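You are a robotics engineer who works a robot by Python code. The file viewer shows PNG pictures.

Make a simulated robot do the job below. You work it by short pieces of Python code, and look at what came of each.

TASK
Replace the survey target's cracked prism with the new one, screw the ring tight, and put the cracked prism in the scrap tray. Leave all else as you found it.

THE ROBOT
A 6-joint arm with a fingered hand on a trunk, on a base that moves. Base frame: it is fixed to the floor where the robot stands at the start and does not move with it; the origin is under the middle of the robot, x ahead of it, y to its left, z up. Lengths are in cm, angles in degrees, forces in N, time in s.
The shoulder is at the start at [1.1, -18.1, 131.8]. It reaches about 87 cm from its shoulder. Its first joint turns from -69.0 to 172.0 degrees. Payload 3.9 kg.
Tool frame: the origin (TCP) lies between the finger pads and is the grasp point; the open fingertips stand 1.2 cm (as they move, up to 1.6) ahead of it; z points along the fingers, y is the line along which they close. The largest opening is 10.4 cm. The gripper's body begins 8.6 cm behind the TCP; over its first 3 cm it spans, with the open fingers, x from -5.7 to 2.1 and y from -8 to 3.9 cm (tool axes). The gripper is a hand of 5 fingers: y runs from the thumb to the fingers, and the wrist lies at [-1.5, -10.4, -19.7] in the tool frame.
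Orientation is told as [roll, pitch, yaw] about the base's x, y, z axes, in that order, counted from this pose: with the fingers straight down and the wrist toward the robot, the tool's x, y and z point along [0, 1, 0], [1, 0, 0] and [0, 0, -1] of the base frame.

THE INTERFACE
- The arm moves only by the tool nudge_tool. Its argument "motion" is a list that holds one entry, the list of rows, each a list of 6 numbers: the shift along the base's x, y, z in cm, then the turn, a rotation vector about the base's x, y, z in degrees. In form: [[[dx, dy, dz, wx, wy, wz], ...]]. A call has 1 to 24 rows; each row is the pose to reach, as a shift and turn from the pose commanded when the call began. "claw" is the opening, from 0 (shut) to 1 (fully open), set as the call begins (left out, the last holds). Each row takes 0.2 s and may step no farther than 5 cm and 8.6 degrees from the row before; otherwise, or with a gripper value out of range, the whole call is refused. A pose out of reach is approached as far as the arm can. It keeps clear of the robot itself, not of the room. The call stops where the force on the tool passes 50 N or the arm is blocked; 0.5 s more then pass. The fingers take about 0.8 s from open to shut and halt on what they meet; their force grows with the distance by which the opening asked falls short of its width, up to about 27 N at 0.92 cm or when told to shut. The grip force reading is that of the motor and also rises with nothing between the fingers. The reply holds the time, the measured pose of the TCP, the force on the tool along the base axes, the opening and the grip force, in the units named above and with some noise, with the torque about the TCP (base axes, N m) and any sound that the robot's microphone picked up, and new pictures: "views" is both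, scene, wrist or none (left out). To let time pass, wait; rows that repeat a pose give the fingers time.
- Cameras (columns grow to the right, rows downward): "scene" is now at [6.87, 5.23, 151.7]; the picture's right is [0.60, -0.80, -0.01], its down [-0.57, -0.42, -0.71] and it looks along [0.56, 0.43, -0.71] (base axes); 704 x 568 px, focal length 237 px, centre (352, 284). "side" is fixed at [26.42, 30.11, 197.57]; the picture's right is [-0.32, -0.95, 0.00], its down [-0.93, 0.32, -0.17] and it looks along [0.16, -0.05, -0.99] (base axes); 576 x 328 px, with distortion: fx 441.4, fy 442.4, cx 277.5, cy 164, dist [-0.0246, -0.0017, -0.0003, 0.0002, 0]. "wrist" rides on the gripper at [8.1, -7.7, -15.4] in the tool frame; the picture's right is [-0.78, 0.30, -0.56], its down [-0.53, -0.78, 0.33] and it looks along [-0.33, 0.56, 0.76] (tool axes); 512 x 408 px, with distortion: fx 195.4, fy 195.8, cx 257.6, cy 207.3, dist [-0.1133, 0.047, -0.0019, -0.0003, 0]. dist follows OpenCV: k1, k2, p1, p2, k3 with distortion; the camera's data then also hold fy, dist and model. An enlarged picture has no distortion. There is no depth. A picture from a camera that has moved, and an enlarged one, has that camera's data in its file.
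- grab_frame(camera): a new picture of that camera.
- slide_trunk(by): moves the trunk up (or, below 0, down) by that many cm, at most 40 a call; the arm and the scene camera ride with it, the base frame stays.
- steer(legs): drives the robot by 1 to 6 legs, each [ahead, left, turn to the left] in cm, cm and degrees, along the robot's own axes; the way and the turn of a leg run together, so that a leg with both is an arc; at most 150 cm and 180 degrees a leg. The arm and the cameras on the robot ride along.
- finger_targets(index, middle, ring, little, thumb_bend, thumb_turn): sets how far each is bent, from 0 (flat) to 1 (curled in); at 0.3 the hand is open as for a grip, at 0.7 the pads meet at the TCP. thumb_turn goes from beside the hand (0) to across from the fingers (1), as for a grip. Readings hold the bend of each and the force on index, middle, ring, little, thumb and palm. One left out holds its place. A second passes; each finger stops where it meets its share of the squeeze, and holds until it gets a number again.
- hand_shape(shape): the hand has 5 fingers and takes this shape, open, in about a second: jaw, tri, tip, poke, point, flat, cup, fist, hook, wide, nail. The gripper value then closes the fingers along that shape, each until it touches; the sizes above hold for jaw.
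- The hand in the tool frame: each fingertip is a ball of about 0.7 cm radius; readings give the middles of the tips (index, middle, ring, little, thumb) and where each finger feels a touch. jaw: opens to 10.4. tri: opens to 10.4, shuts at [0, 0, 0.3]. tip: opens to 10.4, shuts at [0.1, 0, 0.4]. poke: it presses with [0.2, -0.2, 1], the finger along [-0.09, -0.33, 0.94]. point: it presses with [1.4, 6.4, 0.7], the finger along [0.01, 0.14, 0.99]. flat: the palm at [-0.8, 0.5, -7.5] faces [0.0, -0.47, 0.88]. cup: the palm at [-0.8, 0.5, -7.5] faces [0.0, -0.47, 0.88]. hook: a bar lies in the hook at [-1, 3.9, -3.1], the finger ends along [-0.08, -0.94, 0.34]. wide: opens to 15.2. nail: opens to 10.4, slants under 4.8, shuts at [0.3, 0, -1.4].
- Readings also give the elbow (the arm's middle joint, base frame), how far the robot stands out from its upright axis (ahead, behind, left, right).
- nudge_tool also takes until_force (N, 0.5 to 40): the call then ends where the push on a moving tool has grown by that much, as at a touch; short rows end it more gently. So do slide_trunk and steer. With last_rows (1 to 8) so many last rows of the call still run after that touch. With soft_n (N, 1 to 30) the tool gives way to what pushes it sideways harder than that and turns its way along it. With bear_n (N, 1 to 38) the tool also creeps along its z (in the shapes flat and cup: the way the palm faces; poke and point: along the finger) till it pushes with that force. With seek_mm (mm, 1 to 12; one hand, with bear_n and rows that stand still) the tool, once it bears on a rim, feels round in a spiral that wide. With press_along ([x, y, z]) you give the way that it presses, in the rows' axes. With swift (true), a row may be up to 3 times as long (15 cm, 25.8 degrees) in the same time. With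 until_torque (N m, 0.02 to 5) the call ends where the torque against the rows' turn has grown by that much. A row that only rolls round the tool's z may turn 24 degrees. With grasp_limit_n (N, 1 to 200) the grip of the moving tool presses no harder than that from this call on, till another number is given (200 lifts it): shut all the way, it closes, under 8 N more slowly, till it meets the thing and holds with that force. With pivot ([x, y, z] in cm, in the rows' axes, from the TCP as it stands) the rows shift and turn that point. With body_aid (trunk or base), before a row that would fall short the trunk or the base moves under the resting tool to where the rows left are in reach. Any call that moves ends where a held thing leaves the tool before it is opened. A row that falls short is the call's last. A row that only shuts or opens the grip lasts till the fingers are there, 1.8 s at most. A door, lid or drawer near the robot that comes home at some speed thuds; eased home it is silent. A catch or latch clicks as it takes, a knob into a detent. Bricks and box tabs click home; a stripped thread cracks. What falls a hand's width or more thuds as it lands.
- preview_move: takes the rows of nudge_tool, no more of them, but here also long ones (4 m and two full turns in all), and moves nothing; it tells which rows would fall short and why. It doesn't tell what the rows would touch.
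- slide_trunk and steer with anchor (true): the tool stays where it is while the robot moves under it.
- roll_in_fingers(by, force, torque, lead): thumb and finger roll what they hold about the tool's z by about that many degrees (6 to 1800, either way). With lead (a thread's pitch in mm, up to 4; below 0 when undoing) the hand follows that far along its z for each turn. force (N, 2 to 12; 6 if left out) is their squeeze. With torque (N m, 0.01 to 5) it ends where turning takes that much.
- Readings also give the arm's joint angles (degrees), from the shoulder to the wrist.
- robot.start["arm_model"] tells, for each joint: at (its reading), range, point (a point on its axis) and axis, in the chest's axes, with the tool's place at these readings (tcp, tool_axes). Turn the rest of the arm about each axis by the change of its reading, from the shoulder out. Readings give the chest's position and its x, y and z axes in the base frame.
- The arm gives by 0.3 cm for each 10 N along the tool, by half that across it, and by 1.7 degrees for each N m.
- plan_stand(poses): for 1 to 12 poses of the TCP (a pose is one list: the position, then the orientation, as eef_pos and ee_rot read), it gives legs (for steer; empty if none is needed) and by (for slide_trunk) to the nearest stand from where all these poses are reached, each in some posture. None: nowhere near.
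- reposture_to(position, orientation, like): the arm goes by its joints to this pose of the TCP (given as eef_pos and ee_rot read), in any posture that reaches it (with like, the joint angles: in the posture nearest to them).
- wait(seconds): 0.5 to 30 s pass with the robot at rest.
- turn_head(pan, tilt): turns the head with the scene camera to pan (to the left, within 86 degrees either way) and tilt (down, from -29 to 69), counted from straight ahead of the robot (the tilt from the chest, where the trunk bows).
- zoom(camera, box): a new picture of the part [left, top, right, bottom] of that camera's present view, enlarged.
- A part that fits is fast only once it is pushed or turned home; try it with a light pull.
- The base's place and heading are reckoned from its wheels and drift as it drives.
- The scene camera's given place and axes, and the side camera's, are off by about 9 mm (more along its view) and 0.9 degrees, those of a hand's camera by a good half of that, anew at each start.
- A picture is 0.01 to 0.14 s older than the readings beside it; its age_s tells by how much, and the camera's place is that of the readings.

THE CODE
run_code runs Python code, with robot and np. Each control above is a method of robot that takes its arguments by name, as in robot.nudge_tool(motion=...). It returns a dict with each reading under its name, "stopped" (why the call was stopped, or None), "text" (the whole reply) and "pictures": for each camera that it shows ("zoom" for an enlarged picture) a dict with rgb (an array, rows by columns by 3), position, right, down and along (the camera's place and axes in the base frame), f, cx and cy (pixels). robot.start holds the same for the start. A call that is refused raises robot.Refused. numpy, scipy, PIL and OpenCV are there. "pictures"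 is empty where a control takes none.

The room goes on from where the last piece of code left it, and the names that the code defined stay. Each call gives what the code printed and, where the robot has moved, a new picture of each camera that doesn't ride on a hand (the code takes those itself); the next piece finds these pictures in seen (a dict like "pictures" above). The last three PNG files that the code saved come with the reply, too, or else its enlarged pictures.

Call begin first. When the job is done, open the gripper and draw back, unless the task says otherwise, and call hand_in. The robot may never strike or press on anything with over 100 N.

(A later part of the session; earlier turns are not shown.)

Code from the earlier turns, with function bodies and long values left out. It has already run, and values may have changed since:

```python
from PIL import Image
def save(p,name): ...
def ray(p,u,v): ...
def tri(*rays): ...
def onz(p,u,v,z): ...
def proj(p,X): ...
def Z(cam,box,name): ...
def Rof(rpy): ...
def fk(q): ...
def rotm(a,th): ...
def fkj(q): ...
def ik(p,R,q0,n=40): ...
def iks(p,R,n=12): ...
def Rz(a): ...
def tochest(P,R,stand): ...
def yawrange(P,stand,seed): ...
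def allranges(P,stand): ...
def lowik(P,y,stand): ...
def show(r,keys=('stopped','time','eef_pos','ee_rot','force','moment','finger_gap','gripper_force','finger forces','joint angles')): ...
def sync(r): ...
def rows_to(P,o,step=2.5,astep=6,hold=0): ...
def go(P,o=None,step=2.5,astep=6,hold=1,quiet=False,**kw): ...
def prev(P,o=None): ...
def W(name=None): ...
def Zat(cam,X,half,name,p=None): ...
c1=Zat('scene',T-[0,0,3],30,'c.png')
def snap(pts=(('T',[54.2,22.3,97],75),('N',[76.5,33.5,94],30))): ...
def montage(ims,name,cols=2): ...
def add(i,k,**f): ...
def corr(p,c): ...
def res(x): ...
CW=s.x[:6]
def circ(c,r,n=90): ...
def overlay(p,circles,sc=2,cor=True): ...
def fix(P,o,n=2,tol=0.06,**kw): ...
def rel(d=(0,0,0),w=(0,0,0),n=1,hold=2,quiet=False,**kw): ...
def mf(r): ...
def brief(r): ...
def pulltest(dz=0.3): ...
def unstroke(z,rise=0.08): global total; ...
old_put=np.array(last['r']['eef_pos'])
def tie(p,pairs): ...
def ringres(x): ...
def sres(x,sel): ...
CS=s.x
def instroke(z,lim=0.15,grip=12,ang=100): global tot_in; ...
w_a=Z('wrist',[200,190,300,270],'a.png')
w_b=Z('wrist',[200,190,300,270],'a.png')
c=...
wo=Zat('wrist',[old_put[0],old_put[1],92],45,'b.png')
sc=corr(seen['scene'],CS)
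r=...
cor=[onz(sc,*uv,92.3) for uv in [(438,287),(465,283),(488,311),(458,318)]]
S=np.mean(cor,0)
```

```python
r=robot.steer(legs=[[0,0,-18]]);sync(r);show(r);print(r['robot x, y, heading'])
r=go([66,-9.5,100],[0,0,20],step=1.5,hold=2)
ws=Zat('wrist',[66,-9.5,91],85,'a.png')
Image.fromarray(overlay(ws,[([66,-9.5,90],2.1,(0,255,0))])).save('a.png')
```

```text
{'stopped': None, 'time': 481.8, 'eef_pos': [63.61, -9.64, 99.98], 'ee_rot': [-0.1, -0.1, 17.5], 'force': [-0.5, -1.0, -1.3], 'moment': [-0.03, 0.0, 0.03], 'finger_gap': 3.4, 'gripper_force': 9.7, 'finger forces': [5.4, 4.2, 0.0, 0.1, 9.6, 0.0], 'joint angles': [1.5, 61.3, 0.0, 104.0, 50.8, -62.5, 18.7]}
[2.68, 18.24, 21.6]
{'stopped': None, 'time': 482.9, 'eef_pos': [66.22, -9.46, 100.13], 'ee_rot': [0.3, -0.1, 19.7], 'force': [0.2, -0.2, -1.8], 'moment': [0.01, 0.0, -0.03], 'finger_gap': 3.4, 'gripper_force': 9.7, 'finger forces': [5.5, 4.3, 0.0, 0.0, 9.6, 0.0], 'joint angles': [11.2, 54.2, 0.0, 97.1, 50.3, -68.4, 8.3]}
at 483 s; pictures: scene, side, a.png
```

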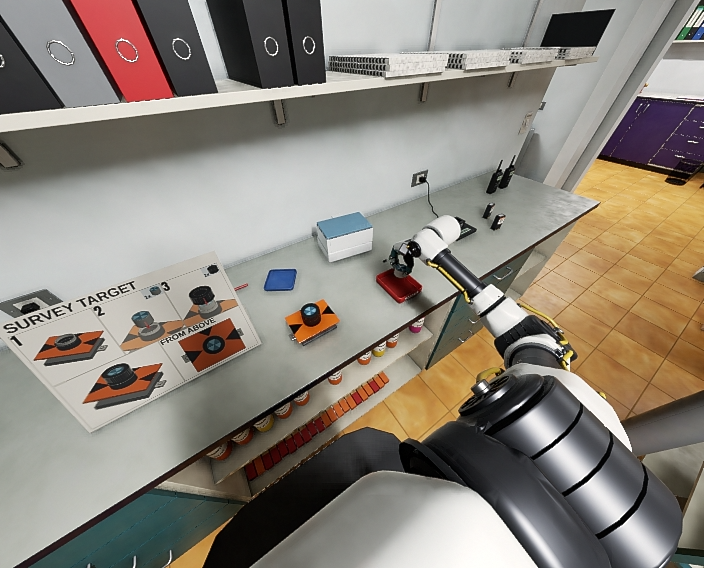

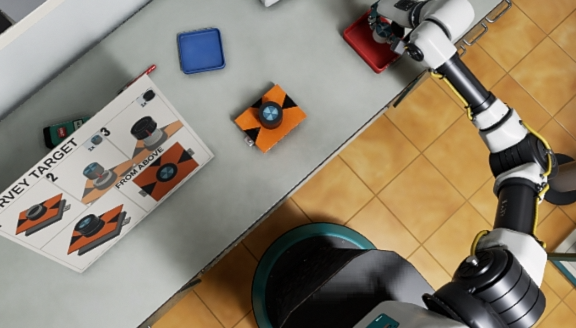

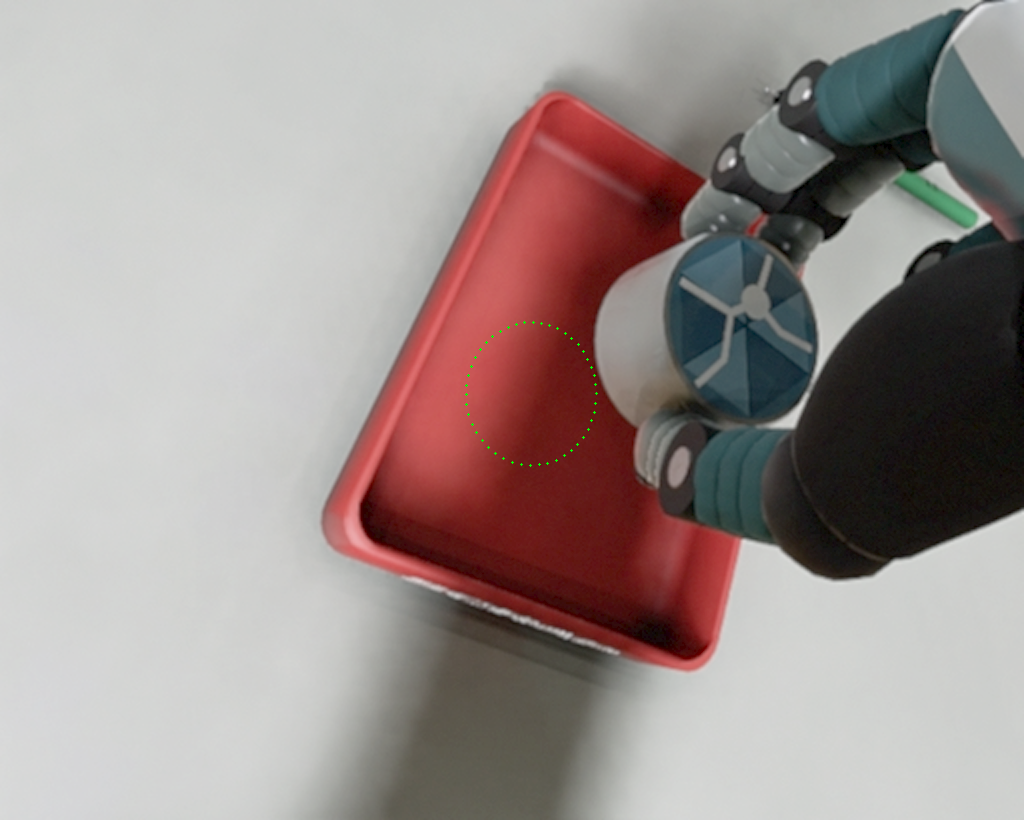

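```python
q=corr(ws,CW)
cc=[onz(q,u/2,v/2,92.2) for u,v in [(553,93),(338,545),(703,664)]];print(cc)
S=(cc[0]+cc[2])/2;print(S)
assert np.linalg.norm(S[:2]-[66.5,-10])<2.5
r=go([S[0],S[1],98],[0,0,20],step=1.5,hold=0,quiet=True)
r=go([S[0],S[1],93.4],[0,0,20],step=1.5,hold=2,until_force=3)
for k in range(7):
    if r['stopped']:break
    r=rel([0,0,-0.3],n=2,hold=2,until_force=2.5,quiet=True);brief(r)
    if mf(r)[2]>0.3:break
w=Z('wrist',[140,150,350,318],'a.png')
```

```text
[array([72.08, -2.95, 92.2 ]), array([59.22, -8.13, 92.2 ]), array([ 63.54, -17.81,  92.2 ])]
[ 67.81 -10.38  92.2 ]
{'stopped': None, 'time': 486.8, 'eef_pos': [67.94, -10.51, 93.6], 'ee_rot': [0.3, -0.1, 19.7], 'force': [-0.3, 0.2, -1.5], 'moment': [-0.02, 0.01, 0.02], 'finger_gap': 3.46, 'gripper_force': 9.9, 'finger forces': [5.2, 4.9, 0.0, 0.1, 9.9, 0.1], 'joint angles': [14.3, 46.0, 0.0, 85.0, 46.3, -63.6, -1.7]}
None p [68.0, -10.49, 93.4] rot [0.3, -0.1, 19.7] F [-0.39, -0.22, -1.31] M [0.02, 0.06, 0.04] gap 3.46 ff [5.2, 4.9, 0.1, 0.1, 9.8, 0.0]
None p [68.11, -10.59, 92.89] rot [0.3, -0.1, 19.7] F [-0.04, -0.07, -0.55] M [-0.01, 0.0, 0.02] gap 3.46 ff [5.1, 4.9, 0.0, 0.1, 9.9, 0.0]
None p [68.01, -10.21, 92.66] rot [0.3, -0.1, 19.7] F [-0.5, 0.18, -0.95] M [-0.01, 0.01, -0.01] gap 3.46 ff [5.3, 4.8, 0.0, 0.0, 9.9, 0.0]
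{'stopped': "stopped in row 3: the force on the tool changed by as much as was asked; the commanded pose now lies on the row's line, as far along as the tool got", 'time': 490.9, 'eef_pos': [68.02, -10.26, 92.61], 'ee_rot': [0.3, 0.0, 19.6], 'force': [-0.5, -0.5, -0.1], 'moment': [-0.01, 0.02, 0.0], 'finger_gap': 3.46, 'gripper_force': 9.8, 'finger forces': [5.5, 4.8, 0.0, 0.0, 10.1, 0.0], 'joint angles': [14.7, 44.7, 0.0, 83.3, 45.5, -62.7, -2.9]}
stopped in row 3: the force on the tool changed by as much as was asked; the commanded pose now lies on the row's line, as far along as the tool got p [68.02, -10.26, 92.61] rot [0.3, 0.0, 19.6] F [-0.5, -0.5, -0.1] M [-0.01, 0.02, 0.0] gap 3.46 ff [5.5, 4.8, 0.0, 0.0, 10.1, 0.0]
at 491 s; pictures: scene, side, a.png
```

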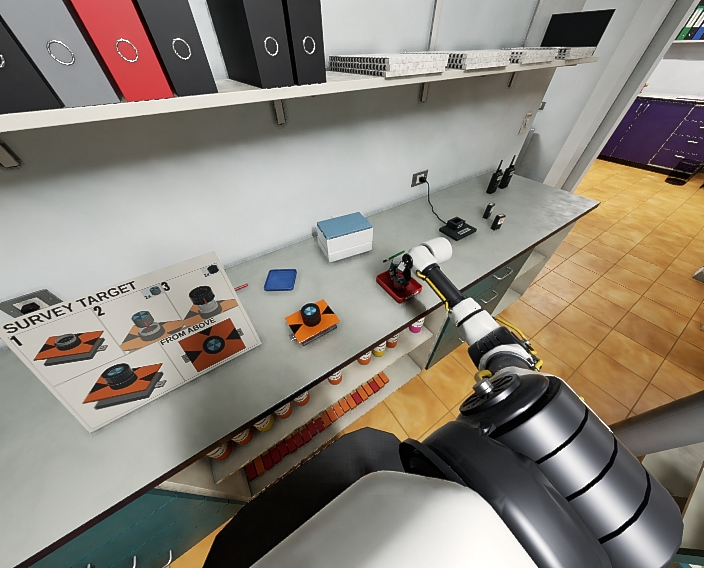

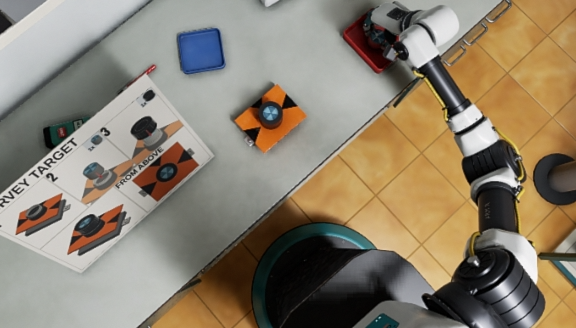

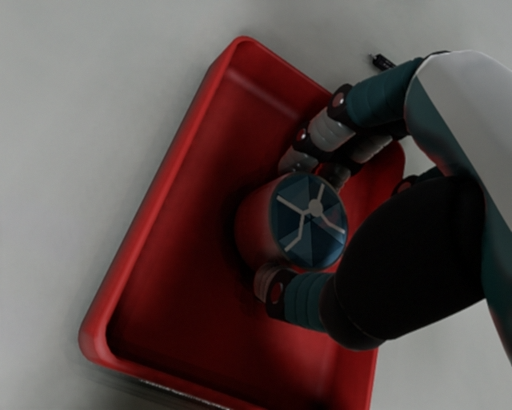

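```python
r=rel(hold=4,claw=0.6,quiet=True);brief(r)
r=rel([0,0,9],n=5,hold=1,quiet=True);brief(r)
r=rel(hold=3,claw=1,quiet=True)
prev([58,-3,110],[0,-20,10])
r=go([58,-3,110],[0,-20,10],step=2.5,hold=2)
sidez=Z('side',[160,0,430,160],'a.png')
p=robot.grab_frame(camera='scene')['pictures']['scene']
a=Z('scene',[280,290,350,346],'b.png');b=Z('scene',[365,258,435,314],'b.png')
montage([a['rgb'],b['rgb']],'b.png')
montage([robot.start['pictures']['side']['rgb'],robot.grab_frame(camera='side')['pictures']['side']['rgb']],'c.png')
```

```text
None p [68.0, -10.46, 92.6] rot [0.3, -0.1, 19.7] F [-0.09, -0.29, 0.13] M [0.03, 0.0, -0.02] gap 6.49 ff [0.1, 0.0, 0.0, 0.0, 0.1, 0.0]
None p [68.01, -10.53, 101.4] rot [0.3, -0.1, 19.7] F [-0.9, 0.0, 0.9] M [0.01, 0.0, -0.01] gap 6.49 ff [0.0, 0.1, 0.0, 0.1, 0.0, 0.0]
would fall short: row 2, 3 (row 2: the arm can't take that pose from this posture; short by 3.7 cm and 6.0 degrees; the last pose is in reach with the trunk moved by -30.0 cm; with body_aid the robot looks for a place from which the rows are in reach)
fingertips at the last pose, as now bent (base frame): [[63.3, -1.3, 111.7], [63.7, -3.0, 111.6], [55.9, -6.0, 114.9], [55.8, -7.1, 115.5], [52.5, -4.1, 107.7]]
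{'stopped': None, 'time': 498.1, 'eef_pos': [63.66, -7.16, 105.09], 'ee_rot': [-0.2, -8.8, 15.5], 'force': [0.2, -0.5, 0.9], 'moment': [0.01, 0.02, 0.0], 'finger_gap': 10.1, 'gripper_force': 0.1, 'finger forces': [0.0, 0.0, 0.0, 0.0, 0.0, 0.0], 'joint angles': [-16.9, 83.1, 0.0, 113.4, 42.8, -40.6, 48.9]}
at 498 s; pictures: scene, side, a.png, b.png, c.png
```

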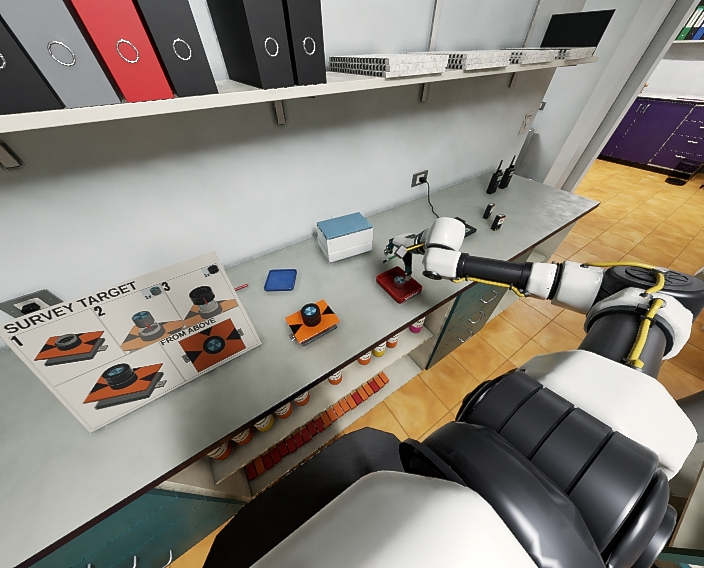

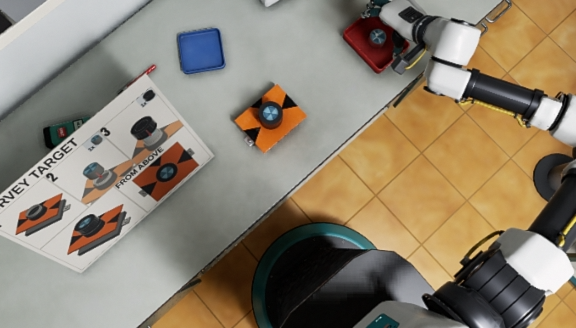

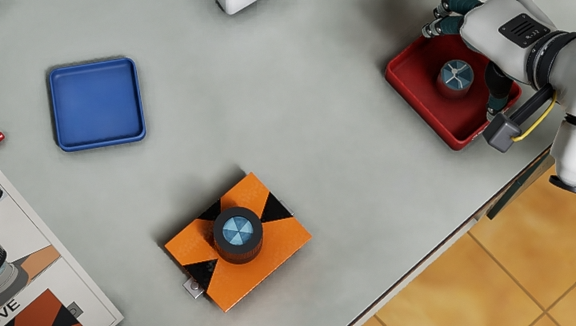

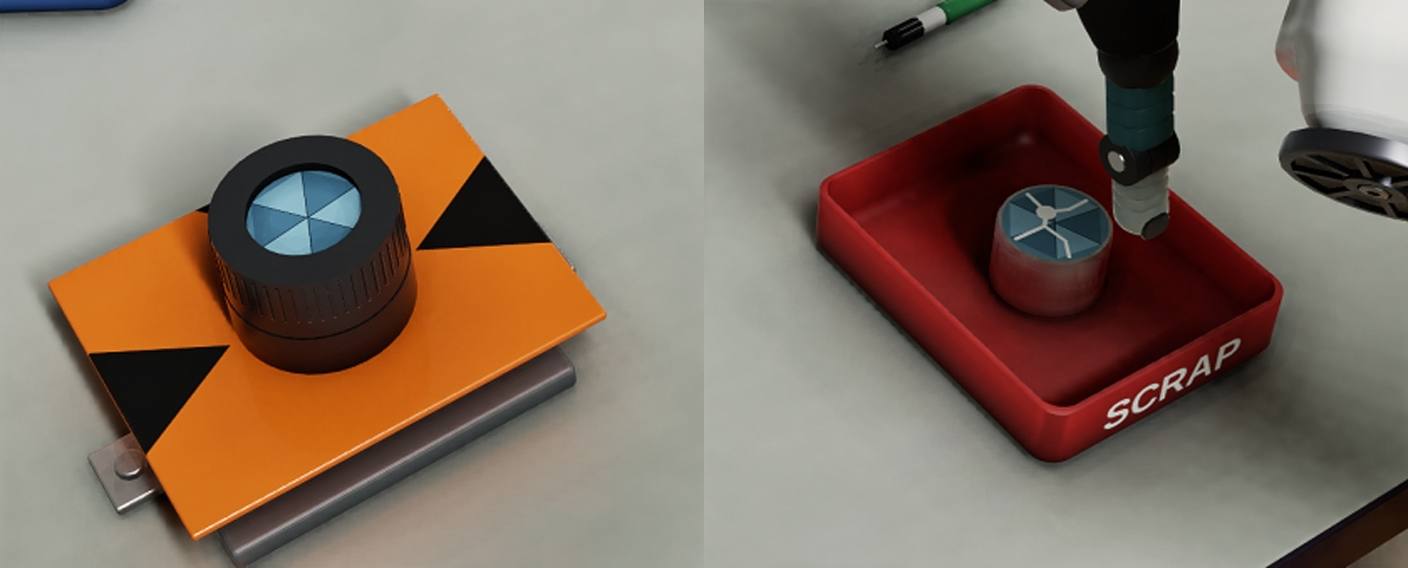

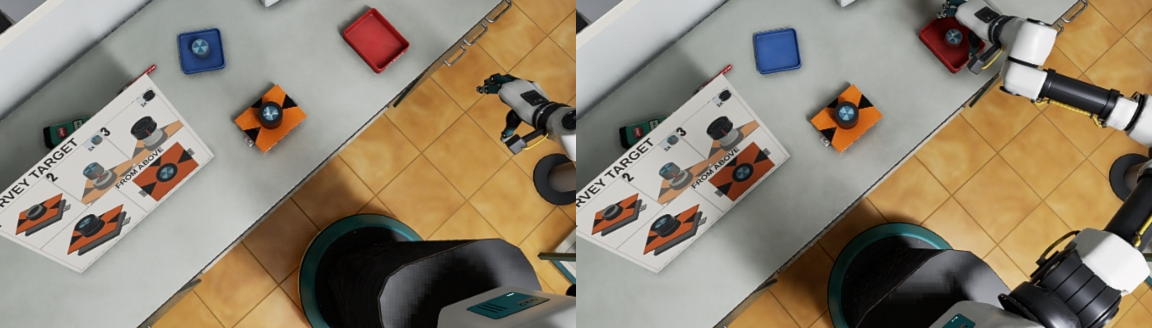

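```python
r=robot.wait(seconds=0.5);sync(r)
done=False
for P,o in [([52,0,110],[0,-20,15]),([54,2,110],[0,-20,15]),([56,2,112],[0,-10,15]),([58,0,112],[0,-10,15])]:
    rows,_,_=rows_to(P,o,2.5,5)
    t=robot.preview_move(motion=[rows])['text'];print(P,t)
    if t.startswith('every row'):
        r=go(P,o,step=2.5,astep=5,hold=2,until_force=10);done=True;break
print(r['text'])
```

```text
[52, 0, 110] would fall short: row 1, 2, 3, 4, 5, 6 (row 1: the arm can't take that pose from this posture; short by 2.5 cm and 2.0 degrees; the last pose is in reach with the trunk moved by -30.0 cm; with body_aid the robot looks for a place from which the rows are in reach)
fingertips at the last pose, as now bent (base frame): [[57.2, 2.5, 111.9], [57.8, 0.8, 111.9], [50.2, -2.9, 115.2], [50.2, -4.1, 115.8], [46.7, -1.3, 108.0]]
[54, 2, 110] would fall short: row 1, 2, 3, 4, 5, 6 (row 1: the arm can't take that pose from this posture; short by 2.2 cm and 2.0 degrees; the last pose is in reach with the trunk moved by -30.0 cm; with body_aid the robot looks for a place from which the rows are in reach)
fingertips at the last pose, as now bent (base frame): [[59.2, 4.5, 111.9], [59.8, 2.8, 111.9], [52.2, -0.9, 115.2], [52.2, -2.1, 115.8], [48.7, 0.7, 108.0]]
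[56, 2, 112] would fall short: row 1, 2, 3, 4, 5, 6 (row 1: the arm can't take that pose from this posture; short by 2.0 cm and 0.0 degrees; another posture of the arm reaches the last pose; with body_aid the robot looks for a place from which the rows are in reach)
fingertips at the last pose, as now bent (base frame): [[61.4, 4.5, 112.9], [61.9, 2.8, 112.9], [55.1, -0.7, 117.5], [55.2, -1.8, 118.2], [50.4, 0.6, 111.0]]
[58, 0, 112] would fall short: row 1, 2, 3, 4, 5 (row 1: the arm can't take that pose from this posture; short by 2.0 cm and 0.0 degrees; the last pose is in reach with the trunk moved by -15.0 cm; with body_aid the robot looks for a place from which the rows are in reach)
fingertips at the last pose, as now bent (base frame): [[63.4, 2.5, 112.9], [63.9, 0.8, 112.9], [57.1, -2.7, 117.5], [57.2, -3.8, 118.2], [52.4, -1.4, 111.0]]
time: 498.6
eef_pos: [63.61, -7.16, 104.98]
ee_rot: [-0.2, -8.8, 15.5]
force: [-0.3, -0.6, 0.1]
mean force: [-0.13, -0.09, 0.3]
moment: [-0.06, 0.03, -0.02]
finger_gap: 10.1
gripper_force: 0.0
shape: tri
bend: [0.31, 0.3, 0.95, 0.96, 0.3, 0.97]
finger forces: [0.0, 0.0, 0.0, 0.1, 0.0, 0.0]
fingertips: [[0.91, 5.77, 0.3], [-0.94, 5.96, 0.42], [-2.52, -0.7, -5.5], [-3.61, -0.86, -6.17], [-0.03, -5.94, 0.18]]
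joint angles: [-16.8, 83.1, 0.0, 113.3, 43.0, -40.7, 48.7]
elbow: [24.1, -27.48, 127.16]
trunk travel left (down, up): [-42.1, 3.6]
robot x, y, heading: [2.68, 18.25, 21.6]
stands out: [54.3, 31.3, 28.5, 58.3]
chest position: [0.12, 17.16, 131.91]
chest axes: [[0.9286, 0.371, -0.0042], [-0.371, 0.9286, 0.0041], [0.0055, -0.0022, 1.0]]
head pan, tilt: [-30.0, 44.9]
at 499 s; pictures: scene, side
```

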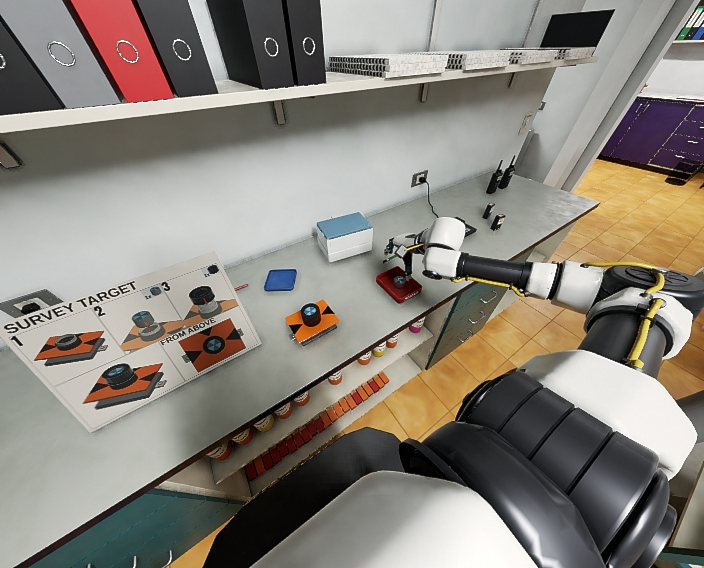

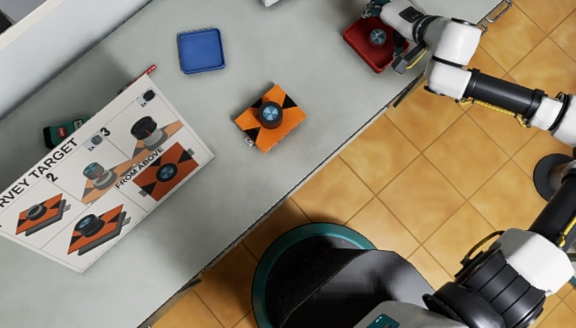

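```python
r=robot.slide_trunk(by=3);show(r)
r=robot.steer(legs=[[-12,-12,0]],until_force=10);show(r);print(r['robot x, y, heading'])
a=Z('side',[160,0,430,160],'a.png')
```

```text
{'stopped': None, 'time': 499.7, 'eef_pos': [63.55, -7.12, 108.21], 'ee_rot': [-0.1, -8.8, 15.5], 'force': [-0.3, 0.7, 0.9], 'moment': [-0.03, 0.0, 0.02], 'finger_gap': 10.1, 'gripper_force': 0.1, 'finger forces': [0.1, 0.0, 0.0, 0.0, 0.1, 0.0], 'joint angles': [-12.8, 78.5, 0.0, 113.7, 44.1, -45.3, 43.8]}
{'stopped': None, 'time': 503.5, 'eef_pos': [56.77, -22.38, 108.32], 'ee_rot': [-0.1, -8.8, 15.4], 'force': [-0.4, -0.8, 0.2], 'moment': [0.01, 0.05, -0.02], 'finger_gap': 10.1, 'gripper_force': 0.1, 'finger forces': [0.1, 0.0, 0.0, 0.1, 0.1, 0.1], 'joint angles': [-12.8, 78.7, 0.0, 113.8, 44.1, -45.4, 44.0]}
[-4.16, 3.11, 21.8]
at 503 s; pictures: scene, side, a.png
```

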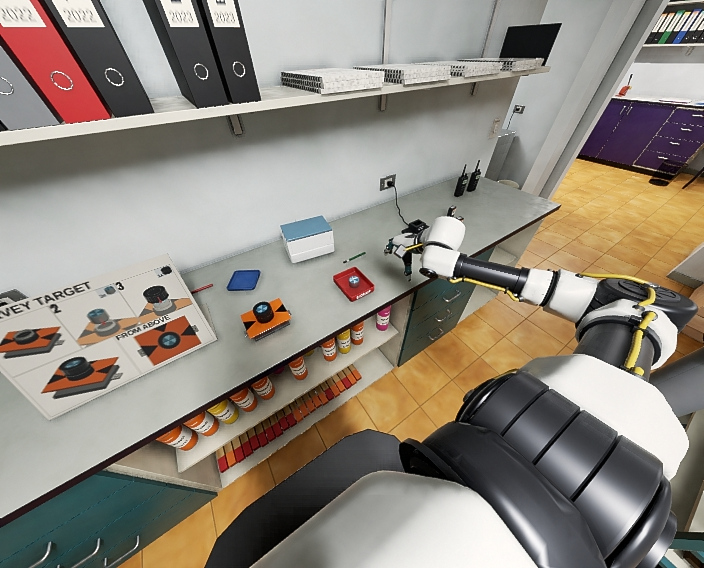

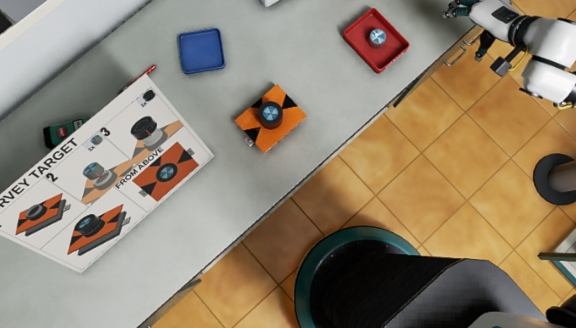

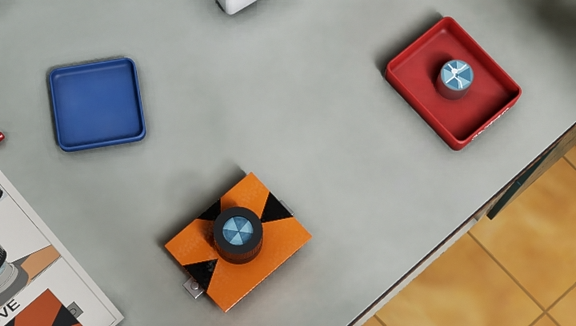

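Request:
hand_in()

```text
Handed in.
```

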